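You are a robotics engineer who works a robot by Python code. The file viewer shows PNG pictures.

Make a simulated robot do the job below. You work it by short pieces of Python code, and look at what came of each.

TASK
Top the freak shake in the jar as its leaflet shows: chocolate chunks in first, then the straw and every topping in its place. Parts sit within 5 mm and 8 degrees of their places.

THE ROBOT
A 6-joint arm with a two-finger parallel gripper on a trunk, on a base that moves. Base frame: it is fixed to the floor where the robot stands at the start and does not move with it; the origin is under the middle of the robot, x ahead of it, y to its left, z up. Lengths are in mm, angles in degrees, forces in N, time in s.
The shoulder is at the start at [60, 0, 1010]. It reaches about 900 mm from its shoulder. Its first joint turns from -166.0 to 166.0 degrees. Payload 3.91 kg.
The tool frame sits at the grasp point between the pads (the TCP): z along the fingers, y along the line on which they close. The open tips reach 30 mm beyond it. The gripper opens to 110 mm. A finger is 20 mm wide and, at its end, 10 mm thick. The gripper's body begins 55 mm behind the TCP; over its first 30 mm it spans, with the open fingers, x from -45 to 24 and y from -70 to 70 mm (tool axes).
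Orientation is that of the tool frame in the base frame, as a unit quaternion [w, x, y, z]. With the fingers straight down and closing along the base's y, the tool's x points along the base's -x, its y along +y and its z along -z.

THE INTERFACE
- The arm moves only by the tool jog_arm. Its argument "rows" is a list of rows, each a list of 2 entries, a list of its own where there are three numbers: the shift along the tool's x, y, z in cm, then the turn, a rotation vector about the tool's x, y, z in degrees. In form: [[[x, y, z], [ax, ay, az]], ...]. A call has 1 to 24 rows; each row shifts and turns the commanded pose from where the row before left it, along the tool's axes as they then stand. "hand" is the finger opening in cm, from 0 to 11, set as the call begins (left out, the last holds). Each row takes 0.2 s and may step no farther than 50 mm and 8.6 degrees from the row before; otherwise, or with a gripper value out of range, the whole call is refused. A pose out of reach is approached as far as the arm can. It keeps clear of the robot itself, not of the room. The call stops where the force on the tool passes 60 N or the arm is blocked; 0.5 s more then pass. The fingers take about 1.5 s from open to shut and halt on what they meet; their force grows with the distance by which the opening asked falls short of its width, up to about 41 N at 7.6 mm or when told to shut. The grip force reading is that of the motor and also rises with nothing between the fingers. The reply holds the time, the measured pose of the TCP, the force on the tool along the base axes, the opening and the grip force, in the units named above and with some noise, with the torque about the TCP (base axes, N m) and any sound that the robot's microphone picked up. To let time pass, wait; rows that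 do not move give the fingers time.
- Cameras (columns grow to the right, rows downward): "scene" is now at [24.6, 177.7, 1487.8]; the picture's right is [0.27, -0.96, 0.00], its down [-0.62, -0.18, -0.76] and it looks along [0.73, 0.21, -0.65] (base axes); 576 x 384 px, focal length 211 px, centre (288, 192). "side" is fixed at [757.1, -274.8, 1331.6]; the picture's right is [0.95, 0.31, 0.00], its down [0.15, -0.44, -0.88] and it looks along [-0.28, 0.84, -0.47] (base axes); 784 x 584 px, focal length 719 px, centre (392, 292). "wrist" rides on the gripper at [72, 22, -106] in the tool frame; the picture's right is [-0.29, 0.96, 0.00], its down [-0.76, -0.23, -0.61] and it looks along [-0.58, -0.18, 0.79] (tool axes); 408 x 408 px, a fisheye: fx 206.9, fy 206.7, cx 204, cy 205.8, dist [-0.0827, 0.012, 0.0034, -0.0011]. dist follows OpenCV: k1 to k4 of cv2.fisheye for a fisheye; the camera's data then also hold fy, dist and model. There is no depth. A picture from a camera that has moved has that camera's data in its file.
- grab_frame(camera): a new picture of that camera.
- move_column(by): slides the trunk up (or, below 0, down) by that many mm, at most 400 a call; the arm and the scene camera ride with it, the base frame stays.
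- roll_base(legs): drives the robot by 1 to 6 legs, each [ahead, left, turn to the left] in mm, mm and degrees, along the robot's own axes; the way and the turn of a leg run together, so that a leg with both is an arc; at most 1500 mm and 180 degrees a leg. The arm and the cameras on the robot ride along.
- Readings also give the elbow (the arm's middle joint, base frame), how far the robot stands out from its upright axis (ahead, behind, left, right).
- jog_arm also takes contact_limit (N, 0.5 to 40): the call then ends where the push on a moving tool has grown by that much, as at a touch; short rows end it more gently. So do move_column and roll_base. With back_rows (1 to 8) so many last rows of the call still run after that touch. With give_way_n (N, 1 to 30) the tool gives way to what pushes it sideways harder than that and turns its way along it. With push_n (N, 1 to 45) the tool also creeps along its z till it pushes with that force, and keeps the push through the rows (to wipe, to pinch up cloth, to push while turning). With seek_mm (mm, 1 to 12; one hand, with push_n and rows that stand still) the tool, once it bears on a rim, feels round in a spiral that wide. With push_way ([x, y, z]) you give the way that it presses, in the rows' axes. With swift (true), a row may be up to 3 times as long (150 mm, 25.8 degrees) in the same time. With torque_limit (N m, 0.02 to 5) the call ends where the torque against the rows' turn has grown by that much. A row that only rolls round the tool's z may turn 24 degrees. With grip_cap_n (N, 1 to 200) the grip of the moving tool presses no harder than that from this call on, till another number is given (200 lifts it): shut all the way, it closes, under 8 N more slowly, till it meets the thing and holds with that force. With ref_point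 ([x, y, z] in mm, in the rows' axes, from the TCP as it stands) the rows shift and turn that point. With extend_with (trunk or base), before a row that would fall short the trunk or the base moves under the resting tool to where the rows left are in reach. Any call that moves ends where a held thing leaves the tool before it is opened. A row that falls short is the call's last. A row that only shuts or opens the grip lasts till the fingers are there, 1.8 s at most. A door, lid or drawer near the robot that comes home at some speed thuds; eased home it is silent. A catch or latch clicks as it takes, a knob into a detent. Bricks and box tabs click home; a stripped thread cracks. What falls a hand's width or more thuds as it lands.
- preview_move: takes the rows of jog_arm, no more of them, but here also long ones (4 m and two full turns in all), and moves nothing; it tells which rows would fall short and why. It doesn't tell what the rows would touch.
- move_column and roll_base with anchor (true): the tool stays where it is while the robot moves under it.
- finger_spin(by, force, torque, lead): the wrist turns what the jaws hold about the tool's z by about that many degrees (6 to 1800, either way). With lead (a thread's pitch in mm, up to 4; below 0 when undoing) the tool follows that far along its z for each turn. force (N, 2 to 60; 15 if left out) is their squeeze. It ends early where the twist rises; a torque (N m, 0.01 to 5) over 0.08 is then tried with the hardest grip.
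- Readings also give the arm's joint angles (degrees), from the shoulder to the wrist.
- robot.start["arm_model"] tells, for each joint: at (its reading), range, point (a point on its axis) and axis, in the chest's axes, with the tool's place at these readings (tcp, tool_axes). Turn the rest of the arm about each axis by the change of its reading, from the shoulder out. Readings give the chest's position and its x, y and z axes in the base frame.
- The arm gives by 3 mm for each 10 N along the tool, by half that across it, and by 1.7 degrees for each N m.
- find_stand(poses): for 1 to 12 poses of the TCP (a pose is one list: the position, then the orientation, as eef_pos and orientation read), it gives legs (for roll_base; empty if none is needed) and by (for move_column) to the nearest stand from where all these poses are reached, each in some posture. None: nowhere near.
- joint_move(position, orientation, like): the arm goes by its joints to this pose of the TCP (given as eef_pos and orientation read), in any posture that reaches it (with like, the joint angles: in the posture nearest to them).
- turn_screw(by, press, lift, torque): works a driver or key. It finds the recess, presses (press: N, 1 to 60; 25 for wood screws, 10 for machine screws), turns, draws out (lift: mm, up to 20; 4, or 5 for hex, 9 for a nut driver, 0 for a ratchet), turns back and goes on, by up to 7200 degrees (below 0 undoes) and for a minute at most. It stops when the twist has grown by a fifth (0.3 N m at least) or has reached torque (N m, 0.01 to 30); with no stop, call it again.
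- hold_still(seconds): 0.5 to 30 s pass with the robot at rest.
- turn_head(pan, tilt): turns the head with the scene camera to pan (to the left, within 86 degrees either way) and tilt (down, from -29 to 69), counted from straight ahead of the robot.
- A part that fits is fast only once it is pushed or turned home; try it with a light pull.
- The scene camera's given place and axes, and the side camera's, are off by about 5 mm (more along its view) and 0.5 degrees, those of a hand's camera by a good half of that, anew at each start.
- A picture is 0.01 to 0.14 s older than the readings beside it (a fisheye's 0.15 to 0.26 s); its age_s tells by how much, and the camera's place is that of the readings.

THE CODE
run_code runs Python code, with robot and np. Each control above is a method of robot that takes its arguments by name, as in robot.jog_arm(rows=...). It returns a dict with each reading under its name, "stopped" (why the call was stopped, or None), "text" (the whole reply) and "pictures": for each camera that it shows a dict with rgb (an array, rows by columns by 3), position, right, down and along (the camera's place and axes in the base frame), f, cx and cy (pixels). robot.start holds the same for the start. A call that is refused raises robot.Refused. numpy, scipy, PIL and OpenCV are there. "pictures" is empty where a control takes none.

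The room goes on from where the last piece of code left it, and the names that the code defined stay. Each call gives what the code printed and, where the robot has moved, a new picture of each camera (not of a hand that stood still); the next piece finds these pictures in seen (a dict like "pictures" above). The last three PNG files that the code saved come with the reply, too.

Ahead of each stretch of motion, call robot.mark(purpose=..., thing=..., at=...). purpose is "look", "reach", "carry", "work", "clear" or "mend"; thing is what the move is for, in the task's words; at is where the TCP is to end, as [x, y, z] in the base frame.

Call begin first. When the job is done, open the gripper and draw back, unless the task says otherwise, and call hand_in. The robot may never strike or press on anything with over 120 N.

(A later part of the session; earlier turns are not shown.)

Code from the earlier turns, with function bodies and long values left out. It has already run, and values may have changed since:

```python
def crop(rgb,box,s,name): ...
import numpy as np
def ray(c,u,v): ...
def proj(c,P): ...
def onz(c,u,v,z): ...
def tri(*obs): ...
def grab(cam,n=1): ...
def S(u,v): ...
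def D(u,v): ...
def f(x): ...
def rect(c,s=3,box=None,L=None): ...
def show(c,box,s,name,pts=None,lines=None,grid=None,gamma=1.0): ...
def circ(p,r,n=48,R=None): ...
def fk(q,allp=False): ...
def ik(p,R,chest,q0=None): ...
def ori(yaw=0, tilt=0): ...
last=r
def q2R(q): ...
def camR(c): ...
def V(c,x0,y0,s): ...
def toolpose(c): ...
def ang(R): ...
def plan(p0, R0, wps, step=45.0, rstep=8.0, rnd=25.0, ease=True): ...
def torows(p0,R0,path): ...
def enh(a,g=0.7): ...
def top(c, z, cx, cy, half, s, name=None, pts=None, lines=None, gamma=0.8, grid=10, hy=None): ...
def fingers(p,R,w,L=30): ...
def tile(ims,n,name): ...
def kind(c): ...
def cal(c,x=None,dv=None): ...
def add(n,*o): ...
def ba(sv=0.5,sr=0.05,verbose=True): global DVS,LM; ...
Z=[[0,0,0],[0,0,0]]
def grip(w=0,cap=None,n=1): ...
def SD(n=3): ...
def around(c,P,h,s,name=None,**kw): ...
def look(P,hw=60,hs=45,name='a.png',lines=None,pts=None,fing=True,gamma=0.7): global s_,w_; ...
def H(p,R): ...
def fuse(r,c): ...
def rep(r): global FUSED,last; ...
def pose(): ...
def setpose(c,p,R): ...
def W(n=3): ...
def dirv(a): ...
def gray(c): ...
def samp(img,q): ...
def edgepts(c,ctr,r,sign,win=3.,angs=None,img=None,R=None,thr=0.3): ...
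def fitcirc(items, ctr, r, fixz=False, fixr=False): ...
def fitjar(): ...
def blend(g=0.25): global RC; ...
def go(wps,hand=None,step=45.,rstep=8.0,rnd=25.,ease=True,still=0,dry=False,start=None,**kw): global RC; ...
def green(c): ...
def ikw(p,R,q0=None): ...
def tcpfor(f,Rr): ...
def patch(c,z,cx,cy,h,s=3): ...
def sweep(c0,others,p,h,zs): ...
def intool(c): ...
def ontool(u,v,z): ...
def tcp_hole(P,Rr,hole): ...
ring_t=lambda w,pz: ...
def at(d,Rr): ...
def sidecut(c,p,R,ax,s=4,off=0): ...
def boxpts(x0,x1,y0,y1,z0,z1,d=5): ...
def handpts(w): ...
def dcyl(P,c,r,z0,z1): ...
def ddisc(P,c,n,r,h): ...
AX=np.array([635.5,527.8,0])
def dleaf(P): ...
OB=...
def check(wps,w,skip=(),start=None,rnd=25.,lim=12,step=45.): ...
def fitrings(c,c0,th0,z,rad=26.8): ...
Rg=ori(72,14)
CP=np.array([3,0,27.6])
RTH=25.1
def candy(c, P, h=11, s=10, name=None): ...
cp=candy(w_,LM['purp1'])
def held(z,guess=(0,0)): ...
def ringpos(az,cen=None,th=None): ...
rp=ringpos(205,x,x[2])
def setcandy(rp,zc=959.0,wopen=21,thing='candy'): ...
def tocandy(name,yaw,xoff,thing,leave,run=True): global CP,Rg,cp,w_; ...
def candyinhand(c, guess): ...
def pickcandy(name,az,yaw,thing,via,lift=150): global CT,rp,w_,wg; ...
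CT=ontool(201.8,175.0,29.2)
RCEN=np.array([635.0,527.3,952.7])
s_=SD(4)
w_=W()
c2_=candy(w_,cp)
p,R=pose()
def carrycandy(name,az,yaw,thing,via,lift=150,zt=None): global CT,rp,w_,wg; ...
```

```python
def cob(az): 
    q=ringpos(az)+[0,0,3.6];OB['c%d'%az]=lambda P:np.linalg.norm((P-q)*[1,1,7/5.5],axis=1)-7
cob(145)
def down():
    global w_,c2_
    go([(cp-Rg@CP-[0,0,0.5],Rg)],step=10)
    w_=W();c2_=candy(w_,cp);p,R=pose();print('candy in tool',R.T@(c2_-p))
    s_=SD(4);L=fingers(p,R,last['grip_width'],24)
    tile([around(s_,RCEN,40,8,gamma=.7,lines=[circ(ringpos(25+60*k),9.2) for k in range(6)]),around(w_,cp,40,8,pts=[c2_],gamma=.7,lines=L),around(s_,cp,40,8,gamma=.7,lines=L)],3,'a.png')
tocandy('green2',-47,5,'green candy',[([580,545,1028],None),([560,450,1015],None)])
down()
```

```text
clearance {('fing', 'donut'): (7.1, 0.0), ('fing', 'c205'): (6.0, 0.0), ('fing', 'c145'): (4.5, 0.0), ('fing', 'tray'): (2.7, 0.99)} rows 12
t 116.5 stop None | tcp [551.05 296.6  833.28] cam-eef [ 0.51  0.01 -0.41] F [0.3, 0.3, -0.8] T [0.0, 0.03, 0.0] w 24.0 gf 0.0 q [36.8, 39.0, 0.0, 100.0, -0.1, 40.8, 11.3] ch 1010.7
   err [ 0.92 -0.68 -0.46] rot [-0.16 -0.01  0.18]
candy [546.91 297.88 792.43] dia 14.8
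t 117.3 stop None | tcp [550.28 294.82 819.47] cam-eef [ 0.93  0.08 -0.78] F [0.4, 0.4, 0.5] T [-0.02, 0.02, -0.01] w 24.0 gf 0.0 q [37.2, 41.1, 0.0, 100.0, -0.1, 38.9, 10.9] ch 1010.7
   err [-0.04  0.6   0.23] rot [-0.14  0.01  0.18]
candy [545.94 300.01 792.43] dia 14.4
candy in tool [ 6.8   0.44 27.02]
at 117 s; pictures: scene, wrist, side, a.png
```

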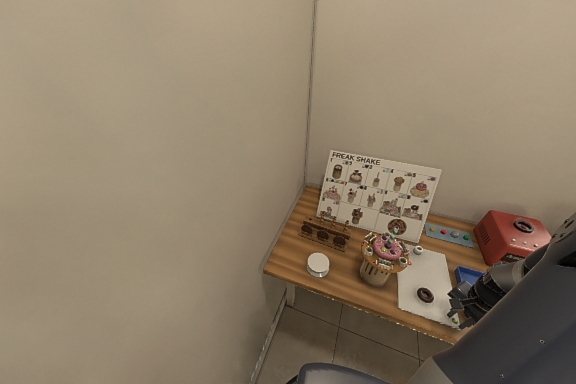

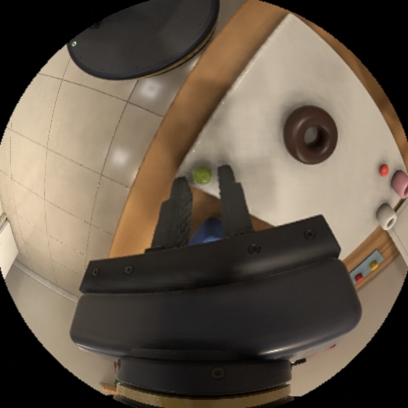

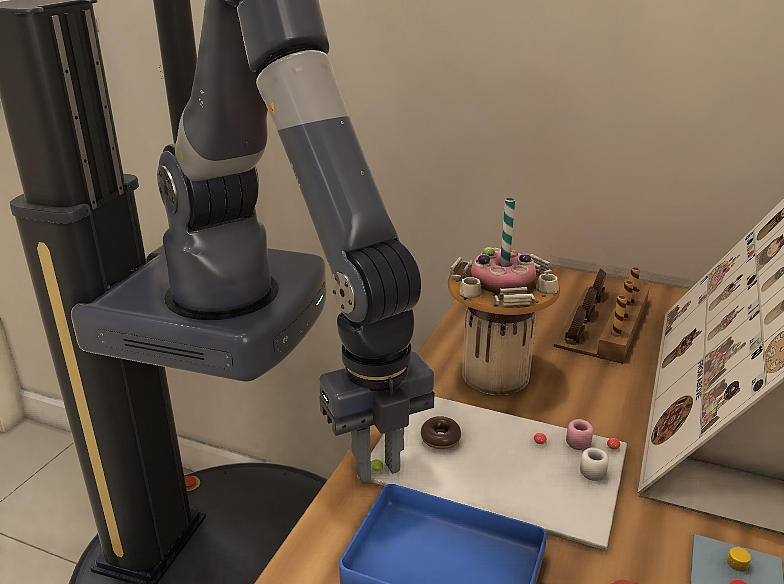

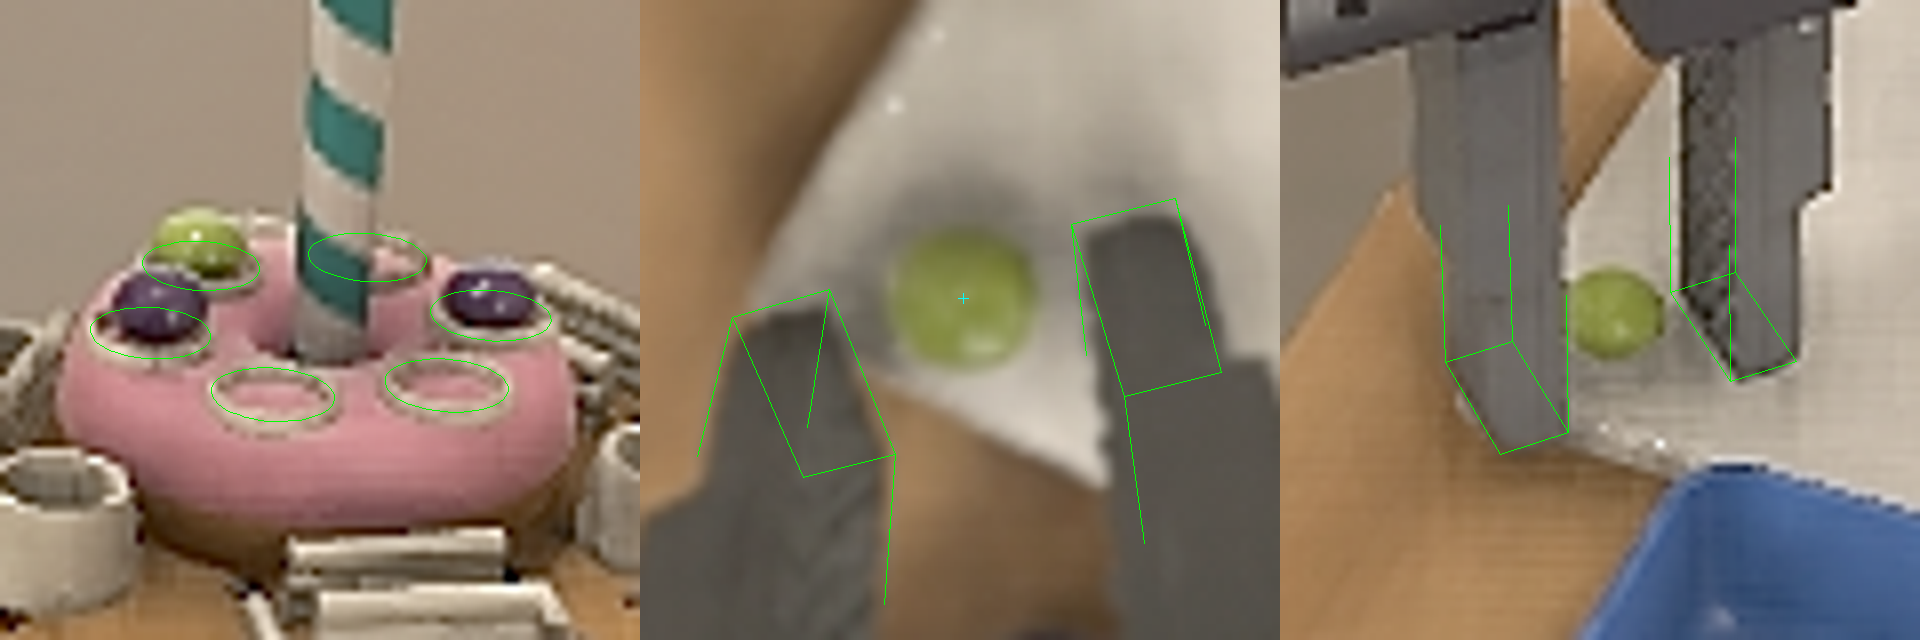

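```python
_grip=grip
def grip(w=0,cap=None,n=1,shift=None):
    global NUDGE
    kw={} if cap is None else dict(grip_cap_n=cap)
    if NUDGE is not None:
        r=robot.jog_arm(rows=[[list(np.array(NUDGE)/10.),[0,0,0]]]+[Z]*5,hand=w/10.,**kw);NUDGE=None
    else: r=robot.jog_arm(rows=[Z]*n,hand=w/10.,**kw)
    rep(r);return r
NUDGE=[1.3,0,0]
carrycandy('green2',325,-47,'green candy',lambda t:[([620,400,1015],None),([672,485,1028],None)])
```

```text
t 118.6 stop None | tcp [550.05 294.35 818.6 ] cam-eef [-0.17  0.82  0.01] F [-0.6, -0.5, 0.0] T [-0.02, 0.01, 0.0] w 14.0 gf 9.3 q [37.2, 41.0, 0.0, 100.1, -0.1, 38.9, 11.3] ch 1010.7
['mean force: [0.13, 0.28, 0.47]']
expected [ 6.8   0.   26.56]
in hand [ 4.69  0.   26.56] span 16.9
clearance {('fing', 'tray'): (6.0, 0.0), ('fing', 'c25'): (6.1, 0.98), ('fing', 'donut'): (3.6, 0.98), ('body', 'straw'): (8.6, 0.98)} rows 11
t 121.3 stop None | tcp [659.51 510.02 998.98] cam-eef [ 0.37  0.06 -0.07] F [-0.2, 0.1, 1.0] T [0.0, 0.02, -0.01] w 14.0 gf 9.6 q [4.3, 26.0, 0.0, 84.6, 0.2, 69.4, 44.1] ch 1010.8
   err [-0.67  1.48  0.42] rot [ 0.13 -0.04 -0.27]
[635.66 525.97  25.2 ] [0.08 0.14 0.05 0.06 0.04 0.02]
candy [656.35 513.52 972.42] ring [657.67 510.68 952.7 ] prior [656.98 511.97 952.7 ]
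at 121 s; pictures: scene, wrist, side, a.png
```

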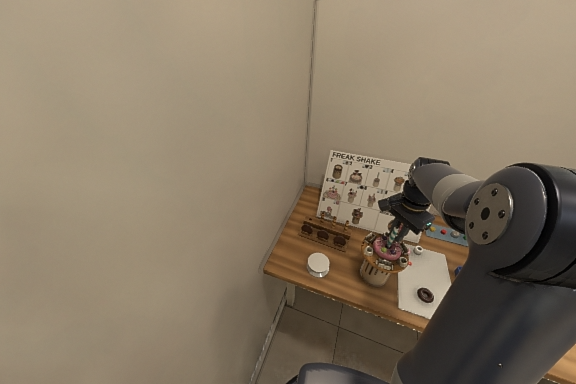

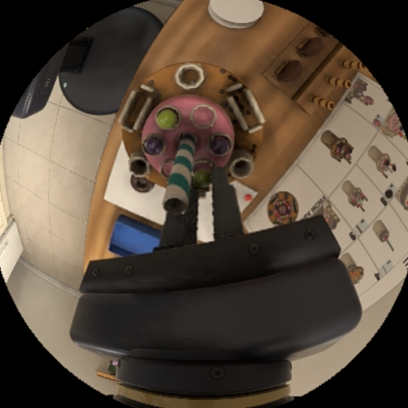

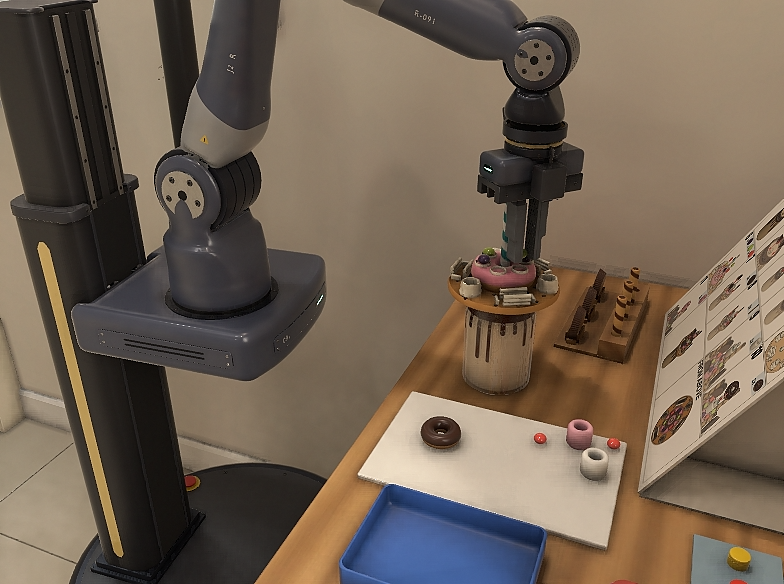

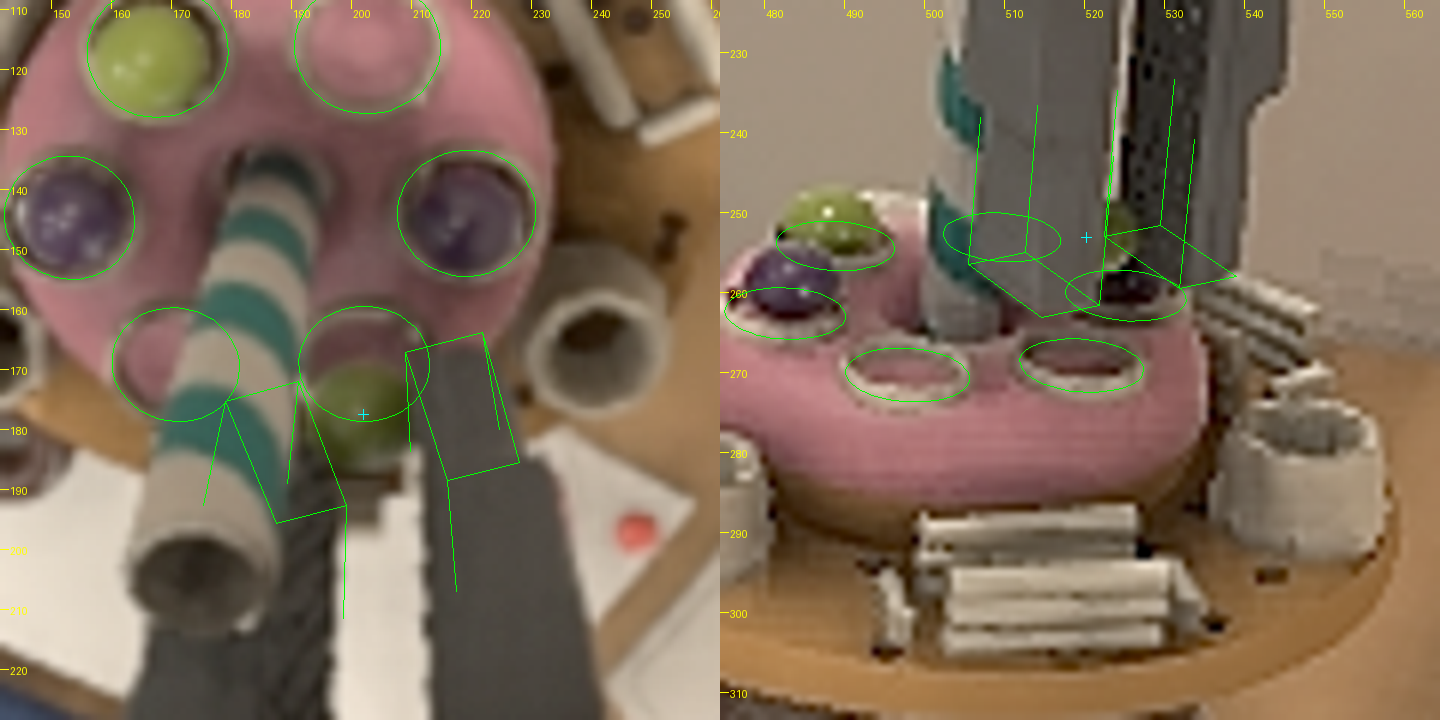

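```python
p,R=pose();c=p+R@CT
setcandy(c+0.75*(rp-c),zc=959.5,wopen=19.5,thing='green candy')
```

```text
t 122.3 stop None | tcp [659.69 506.5  985.03] cam-eef [1.65 1.33 1.45] F [0.6, -0.4, -0.1] T [0.01, -0.03, -0.02] w 14.0 gf 9.5 q [4.7, 27.2, 0.0, 85.5, 0.3, 67.3, 43.6] ch 1010.7
   err [-0.81 -1.39 -1.02] rot [ 0.16  0.01 -0.19]
release at [656.51 510.03 958.49]
t 122.9 stop None | tcp [659.3  506.58 985.54] cam-eef [1.68 1.27 1.47] F [0.2, -0.2, 0.3] T [0.01, -0.03, 0.01] w 19.9 gf 0.1 q [4.7, 27.1, 0.0, 85.5, 0.3, 67.4, 43.7] ch 1010.7
['mean force: [0.24, 0.04, 0.24]']
at 123 s; pictures: scene, wrist, side, a.png
```

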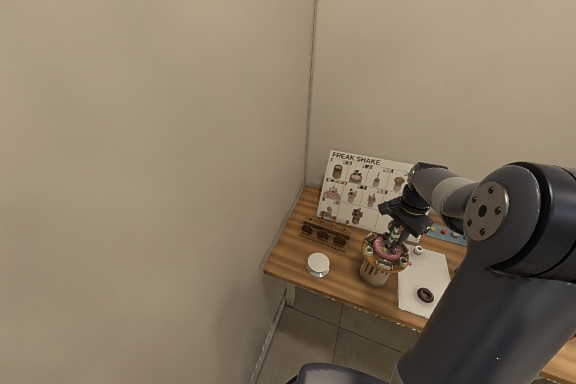

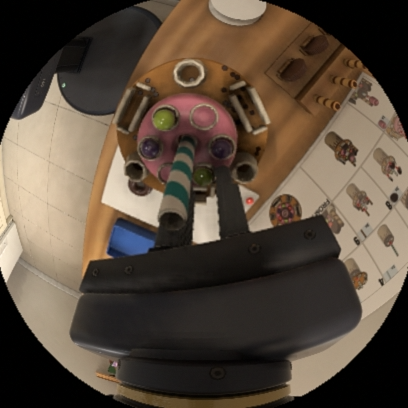

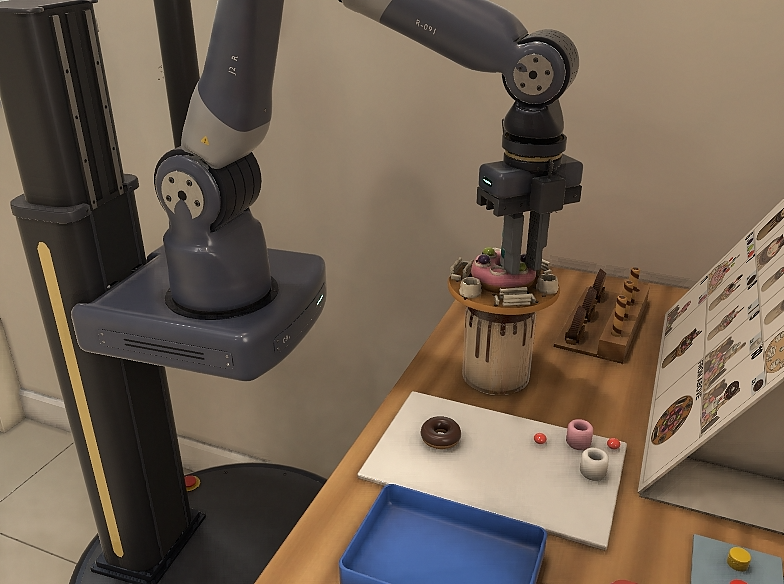

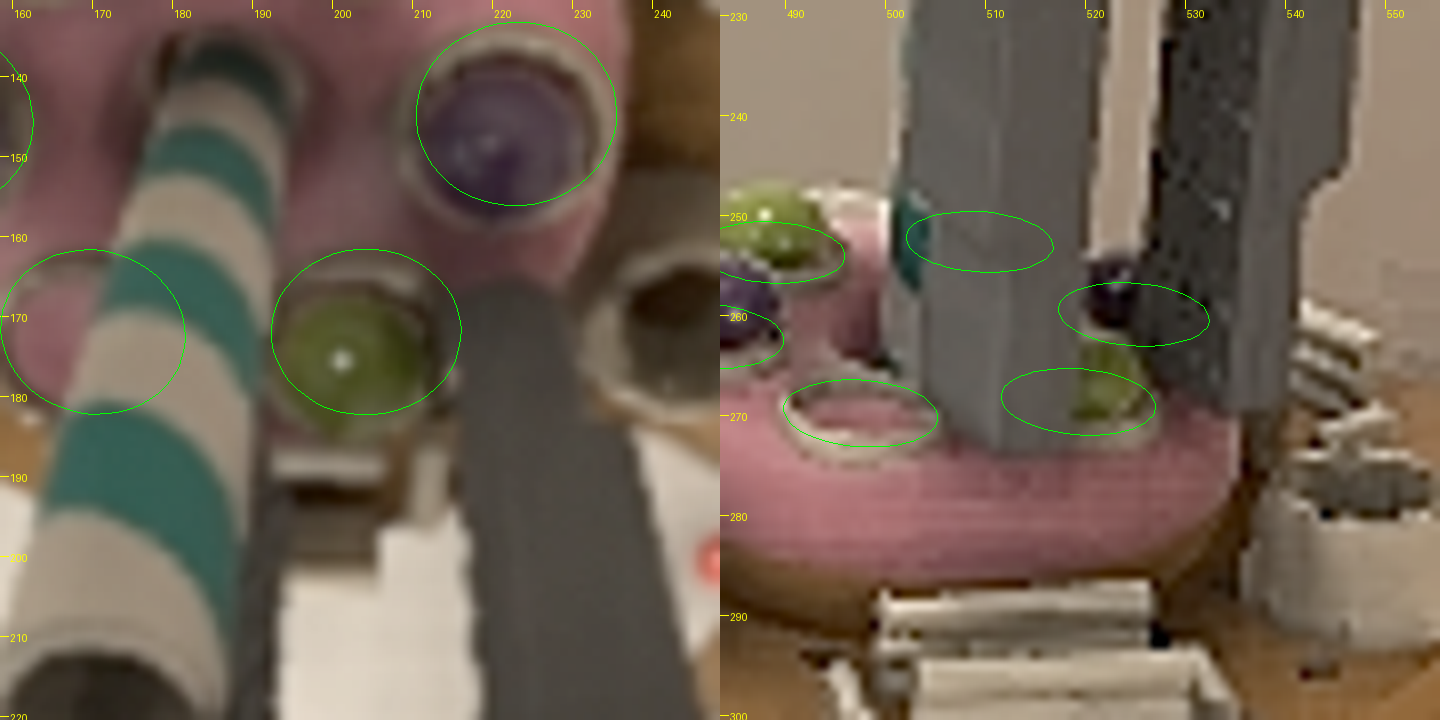

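```python
cob(325)
for yaw in(-110,-95,25,45,60):
    print(yaw);tocandy('red1',yaw,5.5,'red candy',[([680,485,1030],None),([715,425,1030],ori((-47+2*yaw)/3))],run=False)
```

```text
-110
clearance {('body', 'straw'): (11.6, 0.0), ('fing', 'donut'): (6.3, 0.0), ('fing', 'c25'): (8.8, 0.0), ('fing', 'c325'): (3.8, 0.0), ('fing', 'pm'): (5.3, 0.99), ('fing', 'tray'): (2.9, 0.99)} rows 14
-95
clearance {('body', 'straw'): (11.7, 0.0), ('fing', 'donut'): (6.3, 0.0), ('fing', 'c25'): (8.8, 0.0), ('fing', 'c325'): (3.8, 0.0), ('fing', 'pm'): (0.9, 0.99), ('fing', 'tray'): (2.9, 0.99)} rows 12
25
clearance {('body', 'straw'): (11.7, 0.0), ('fing', 'donut'): (6.3, 0.0), ('fing', 'c25'): (8.8, 0.0), ('fing', 'c325'): (3.8, 0.0), ('body', 'lid'): (11.4, 0.99), ('fing', 'tray'): (2.9, 0.99), ('fing', 'pm'): (11.5, 0.99)} rows 15
45
clearance {('body', 'straw'): (11.6, 0.0), ('fing', 'donut'): (6.2, 0.0), ('fing', 'c25'): (8.8, 0.0), ('fing', 'c325'): (3.8, 0.0), ('body', 'lid'): (8.6, 0.99), ('fing', 'pm'): (5.9, 0.99), ('fing', 'tray'): (2.9, 0.99)} rows 18
60
clearance {('body', 'straw'): (11.6, 0.0), ('fing', 'donut'): (6.2, 0.0), ('fing', 'c25'): (8.7, 0.0), ('fing', 'c325'): (3.8, 0.0), ('body', 'lid'): (6.2, 0.99), ('fing', 'pm'): (0.9, 0.99), ('fing', 'tray'): (2.9, 0.99)} rows 20
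at 123 s; pictures: none, as the robot has not moved
```

```python
tocandy('red1',32,-5.5,'red candy',[([680,485,1030],ori(-35)),([715,425,1030],ori(5))])
down()
```

```text
clearance {('body', 'straw'): (11.1, 0.0), ('fing', 'donut'): (5.8, 0.0), ('fing', 'c25'): (8.1, 0.0), ('fing', 'c325'): (3.6, 0.0), ('fing', 'tray'): (2.9, 0.99)} rows 15
t 126.3 stop None | tcp [709.6  401.09 833.41] cam-eef [-1.33  0.64  1.36] F [-0.4, -0.8, -0.2] T [-0.01, -0.03, 0.0] w 23.8 gf 0.1 q [16.4, 49.3, 0.0, 78.5, 0.0, 52.3, -47.0] ch 1009.9
   err [ 2.17 -0.2  -0.46] rot [ 0.07  0.17 -0.23]
candy [710.63 403.02 792.57] dia 14.1
t 127.1 stop None | tcp [705.3  399.19 820.48] cam-eef [ 0.99 -0.38 -0.08] F [0.4, -0.3, -0.1] T [-0.02, 0.04, -0.01] w 23.8 gf 0.0 q [16.7, 50.6, 0.0, 79.3, 0.1, 50.3, -47.3] ch 1009.8
   err [-0.67 -0.92  1.11] rot [ 0.04  0.18 -0.16]
candy [711.36 402.68 792.57] dia 14.8
candy in tool [-7.06 -0.29 27.89]
at 127 s; pictures: scene, wrist, side, a.png
```

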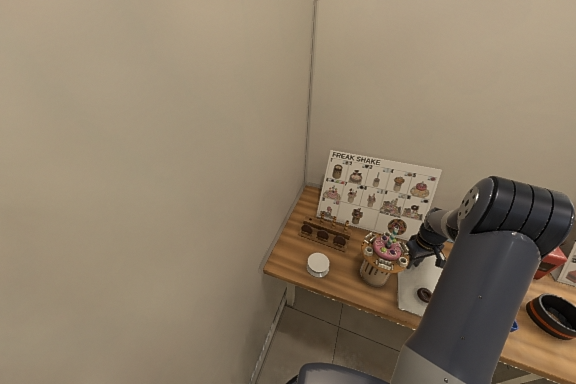

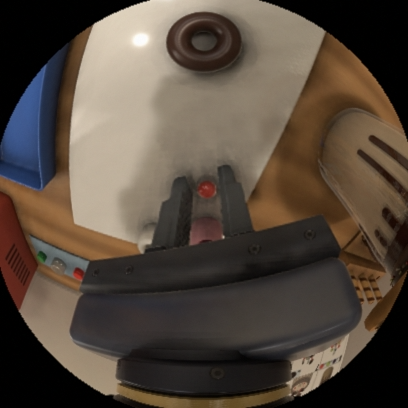

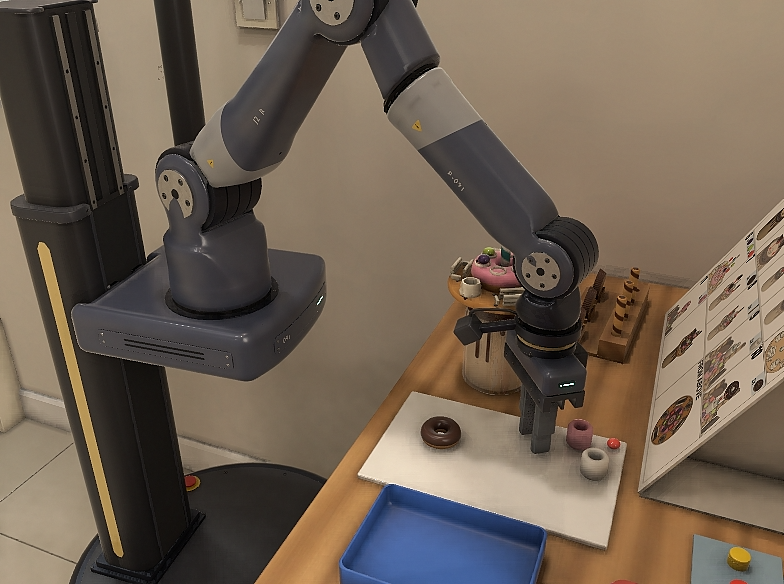

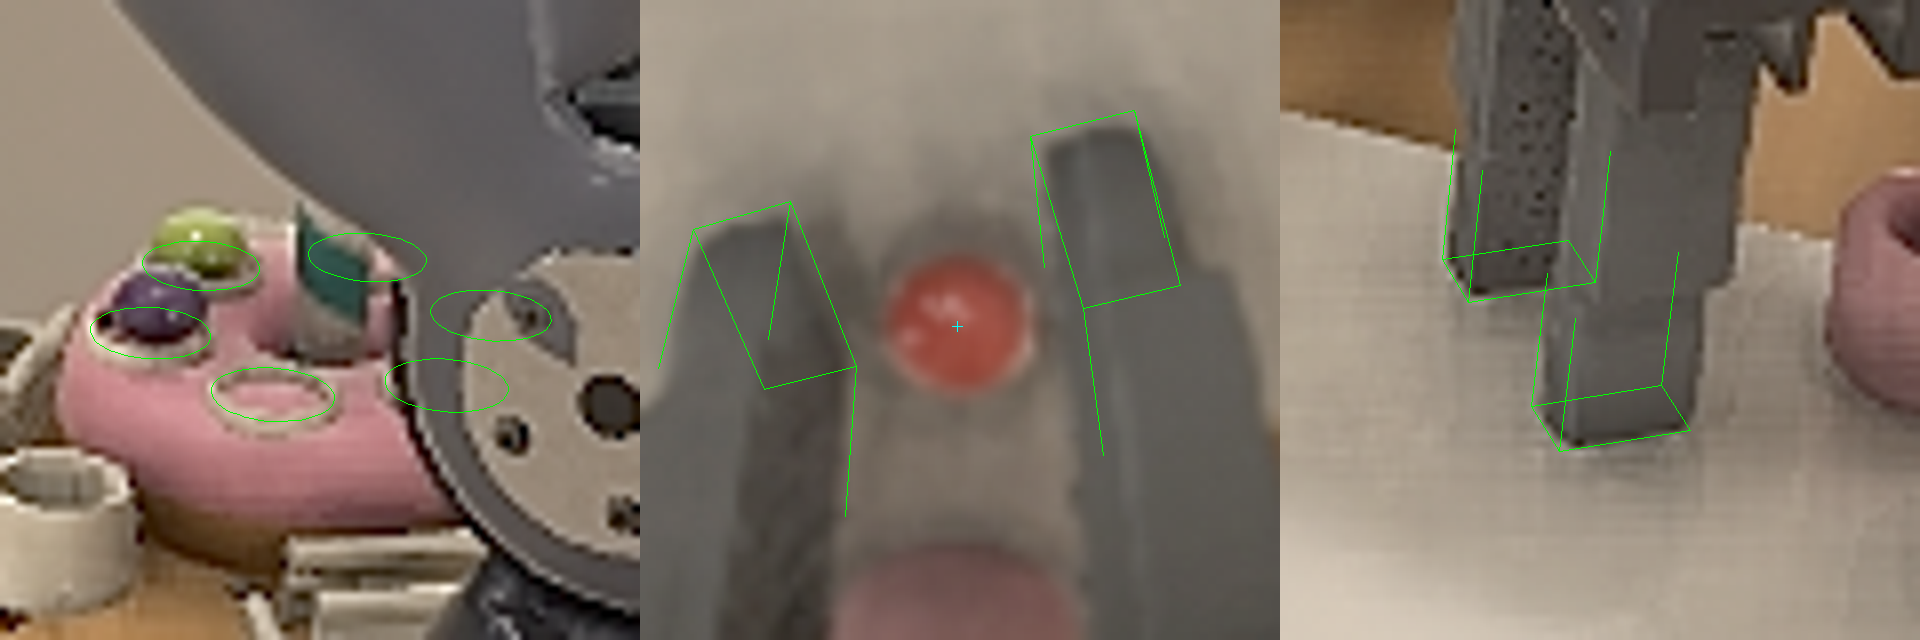

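```python
NUDGE=[-0.8,0,0.4]
carrycandy('red1',265,85,'red candy',lambda t:[([680,440,1022],ori(60)),([640,470,1030],ori(80))])
```

```text
t 129.3 stop None | tcp [706.16 401.25 820.58] cam-eef [0.88 0.17 1.27] F [-0.1, -0.6, 0.1] T [0.02, 0.0, 0.0] w 14.1 gf 8.1 q [16.6, 50.5, 0.0, 79.3, 0.2, 50.1, -47.6] ch 1009.8
['mean force: [-0.07, 0.07, 0.09]']
expected [-7.06  0.   27.98]
in hand [-6.65  0.   27.98] span 17.5
clearance {('body', 'lid'): (11.9, 0.0), ('fing', 'tray'): (7.9, 0.0), ('fing', 'c205'): (5.1, 0.99), ('fing', 'c325'): (4.0, 0.99), ('fing', 'donut'): (5.0, 0.99), ('body', 'straw'): (10.6, 0.99)} rows 12
t 132.1 stop None | tcp [631.71 495.33 998.53] cam-eef [2.36 0.42 0.09] F [0.2, 0.3, -0.5] T [0.02, 0.02, -0.02] w 14.1 gf 7.3 q [6.5, 22.4, 0.0, 89.7, 0.1, 67.9, -90.5] ch 1009.8
   err [-0.42  1.36 -1.46] rot [ 0.11 -0.06  0.16]
[633.87 527.05  23.88] [ 0.   -0.    0.01  0.07  0.07  0.02]
candy [632.3  502.01 970.56] ring [631.02 500.41 952.7 ] prior [632.71 500.6  952.7 ]
at 132 s; pictures: scene, wrist, side, a.png
```

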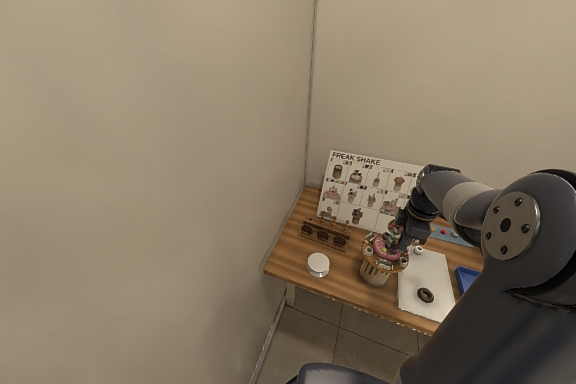

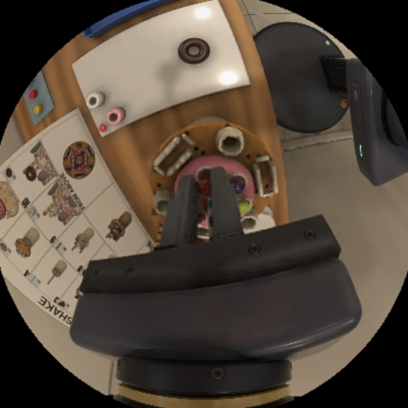

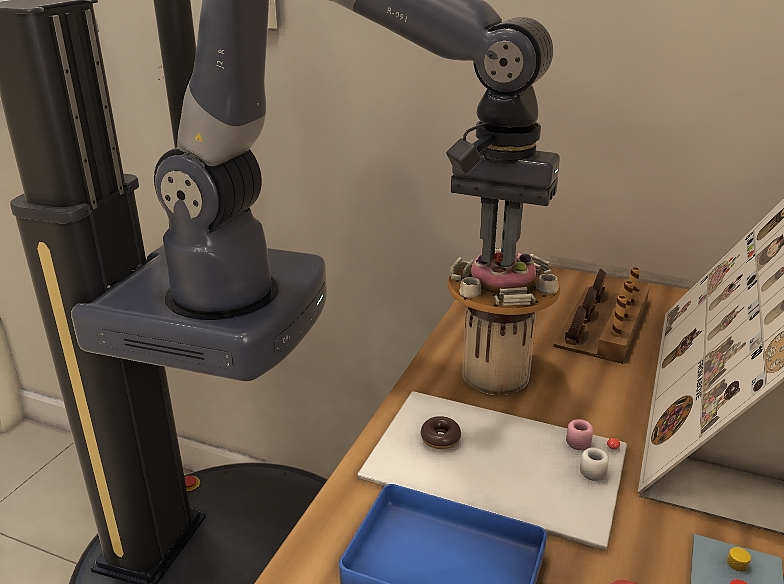

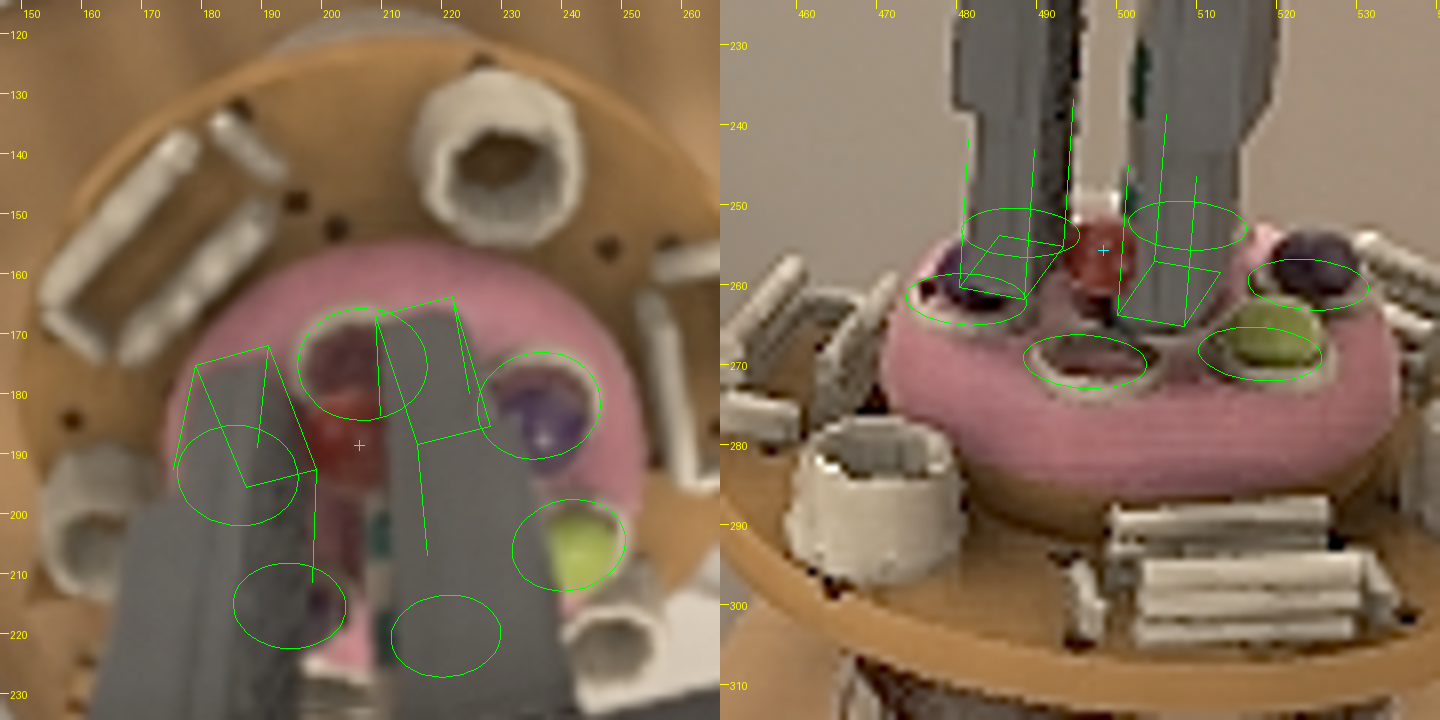

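```python
p,R=pose();c=p+R@CT
setcandy(c+[-0.2,-1.0,0],zc=959.5,wopen=19.5,thing='red candy')
```

```text
t 133.2 stop None | tcp [631.42 493.01 986.85] cam-eef [-0.28  0.04  1.84] F [0.0, 0.5, 0.0] T [0.01, 0.01, -0.02] w 14.1 gf 6.9 q [6.8, 23.2, 0.0, 90.7, 0.2, 66.2, -90.8] ch 1009.8
   err [-0.09 -1.31 -0.62] rot [0.2  0.07 0.04]
release at [631.96 499.75 958.89]
t 133.8 stop None | tcp [631.69 493.43 986.97] cam-eef [-0.36  0.1   1.88] F [-0.5, -0.7, 0.5] T [0.02, 0.02, 0.02] w 20.0 gf 0.1 q [6.8, 23.2, 0.0, 90.6, 0.2, 66.2, -90.7] ch 1009.8
['mean force: [0.24, -0.5, -0.09]']
at 134 s; pictures: scene, wrist, side, a.png
```

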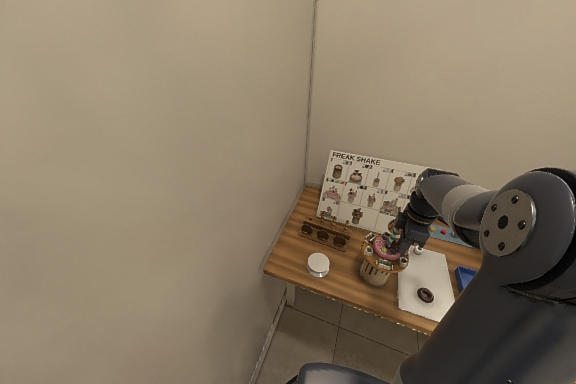

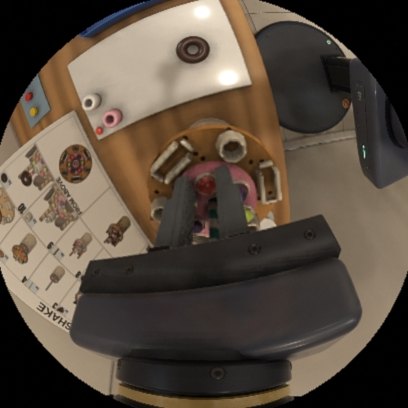

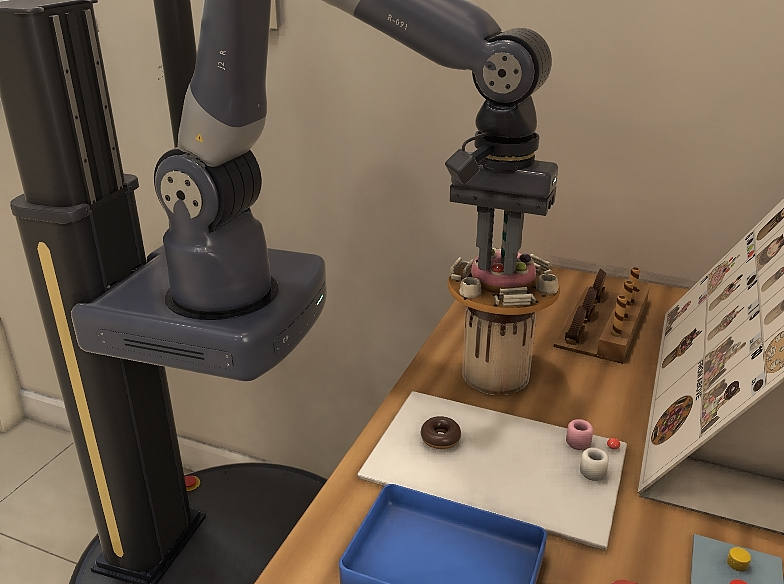

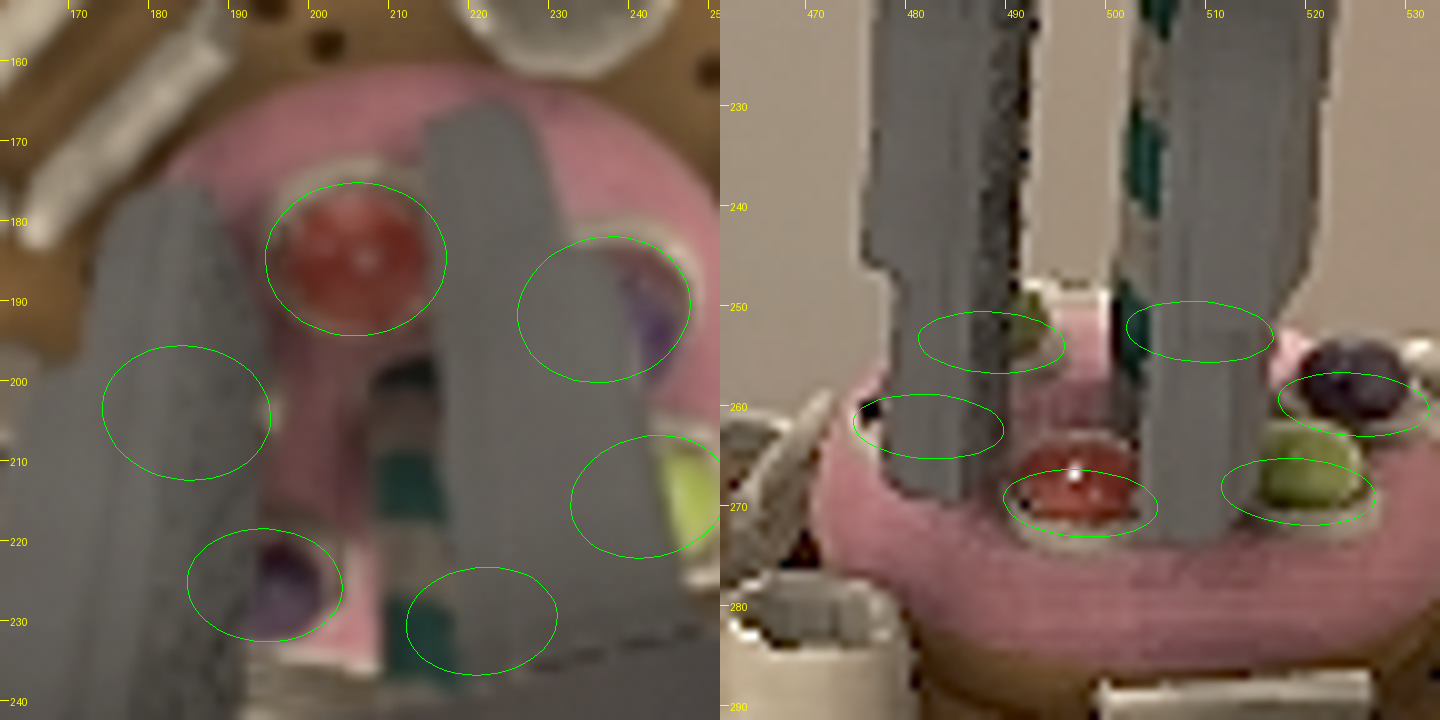

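```python
cob(265)
tocandy('red2',35,5.5,'red candy',[([645,470,1030],ori(80))])
down()
```

```text
clearance {('fing', 'donut'): (7.6, 0.0), ('fing', 'c205'): (7.3, 0.0), ('fing', 'c325'): (5.9, 0.0), ('fing', 'c265'): (6.0, 0.0), ('fing', 'tray'): (3.1, 0.99), ('fing', 'leaf'): (11.2, 0.99)} rows 12
t 136.6 stop None | tcp [797.01 424.63 836.26] cam-eef [0.7  0.44 0.87] F [0.2, -0.6, 0.4] T [0.0, 0.0, -0.02] w 23.8 gf 0.1 q [12.0, 59.4, 0.0, 57.6, 0.1, 62.8, -45.8] ch 1009.8
   err [-1.19  0.14  2.21] rot [ 0.06 -0.11  0.06]
candy [794.2  421.31 792.75] dia 14.9
t 137.6 stop None | tcp [800.54 423.85 818.29] cam-eef [-0.21 -0.83  0.3 ] F [0.5, -1.0, -0.3] T [0.01, 0.01, 0.01] w 23.8 gf 0.0 q [12.0, 61.4, 0.0, 57.1, 0.1, 61.5, -45.9] ch 1009.8
   err [ 1.83 -0.62 -1.26] rot [ 0.06 -0.12 -0.01]
candy [795.29 420.68 792.75] dia 14.8
candy in tool [ 6.17  0.42 25.52]
at 138 s; pictures: scene, wrist, side, a.png
```

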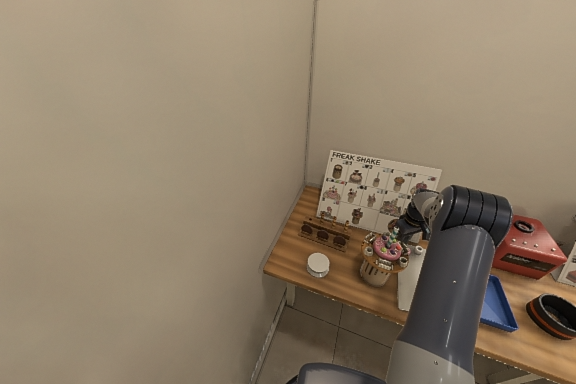

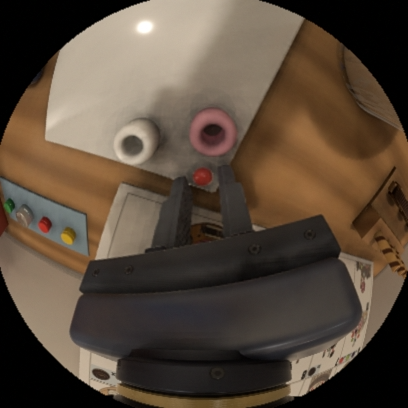

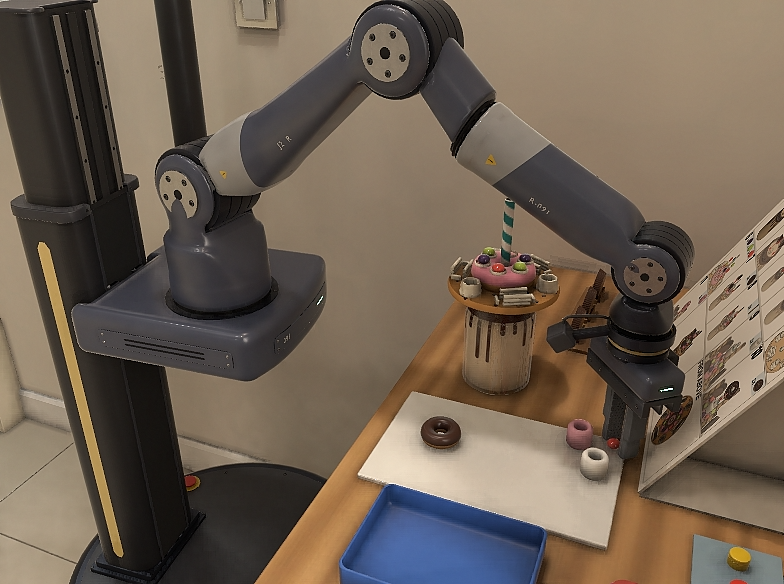

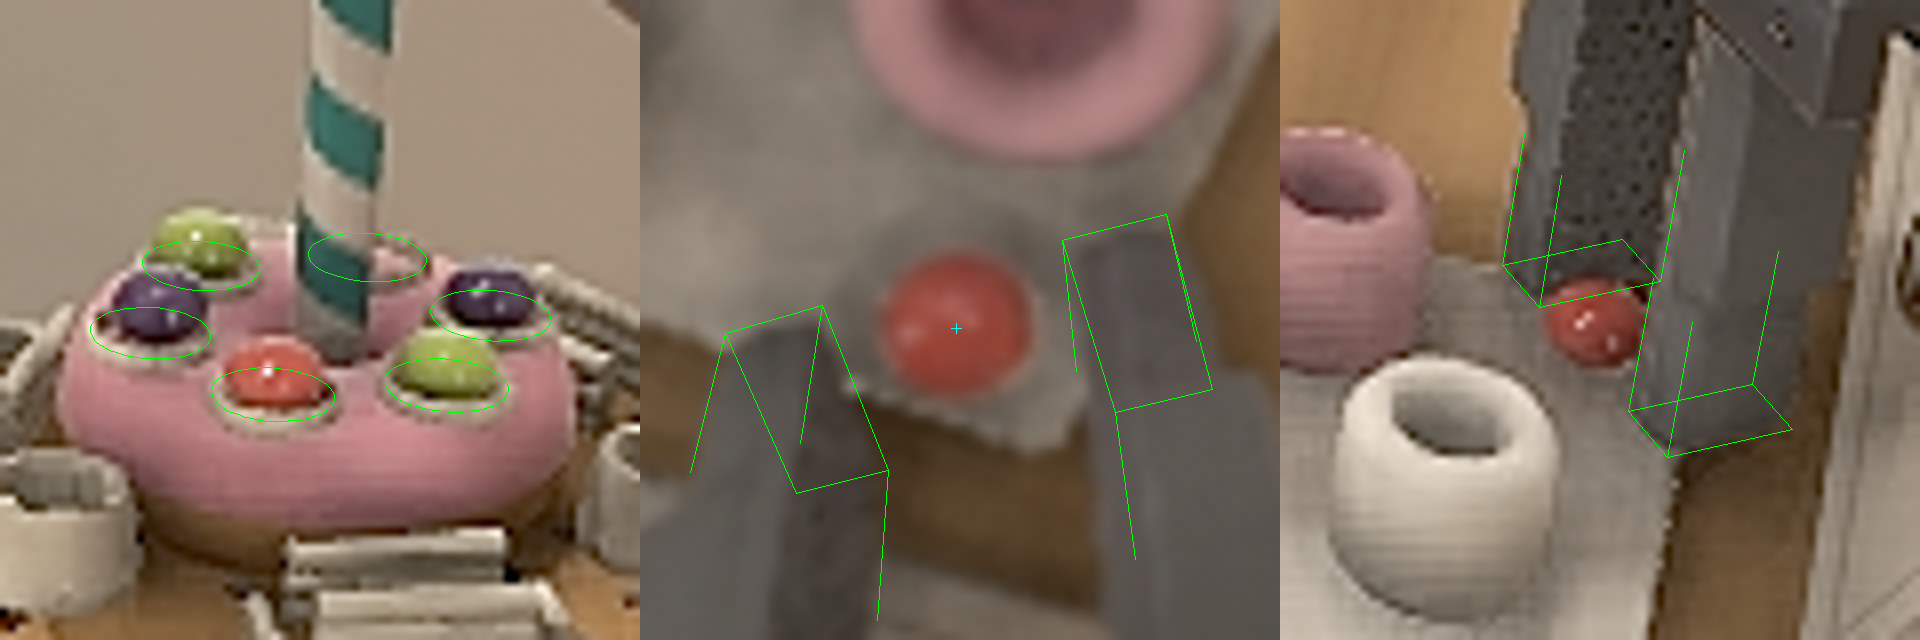

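```python
carrycandy('red2',85,85,'red candy',lambda t:[([715,550,1025],ori(65)),([660,585,1030],ori(82))],lift=120,zt=26.2)
```

```text
t 138.8 stop None | tcp [800.44 424.25 818.68] cam-eef [ 0.15 -0.49  0.27] F [-0.7, -0.5, 0.4] T [-0.04, -0.02, 0.0] w 13.7 gf 9.6 q [11.9, 61.4, 0.0, 56.9, 0.0, 61.8, -45.8] ch 1009.9
['mean force: [-0.18, 0.3, 0.18]']
expected [ 6.17  0.   26.2 ]
in hand [ 5.84  0.   26.2 ] span 18.6
clearance {('fing', 'leaf'): (11.9, 0.0), ('fing', 'tray'): (5.8, 0.0), ('fing', 'c25'): (2.7, 0.99), ('fing', 'c145'): (3.0, 0.99), ('fing', 'donut'): (3.2, 0.99), ('body', 'straw'): (8.4, 0.99)} rows 12
t 141.5 stop None | tcp [636.33 560.52 999.11] cam-eef [ 0.42 -0.25 -0.3 ] F [0.0, -0.3, -0.2] T [-0.02, 0.01, -0.01] w 13.7 gf 9.7 q [-2.5, 22.8, 0.0, 89.2, -0.1, 68.0, -81.3] ch 1009.9
   err [-1.47  0.7   0.91] rot [-0.15  0.03  0.02]
[634.94 529.08  25.51] [ 0.09  0.05 -0.02  0.1   0.11  0.01]
candy [635.81 554.64 972.93] ring [637.04 555.8  952.7 ] prior [637.29 554.   952.7 ]
at 141 s; pictures: scene, wrist, side, a.png
```

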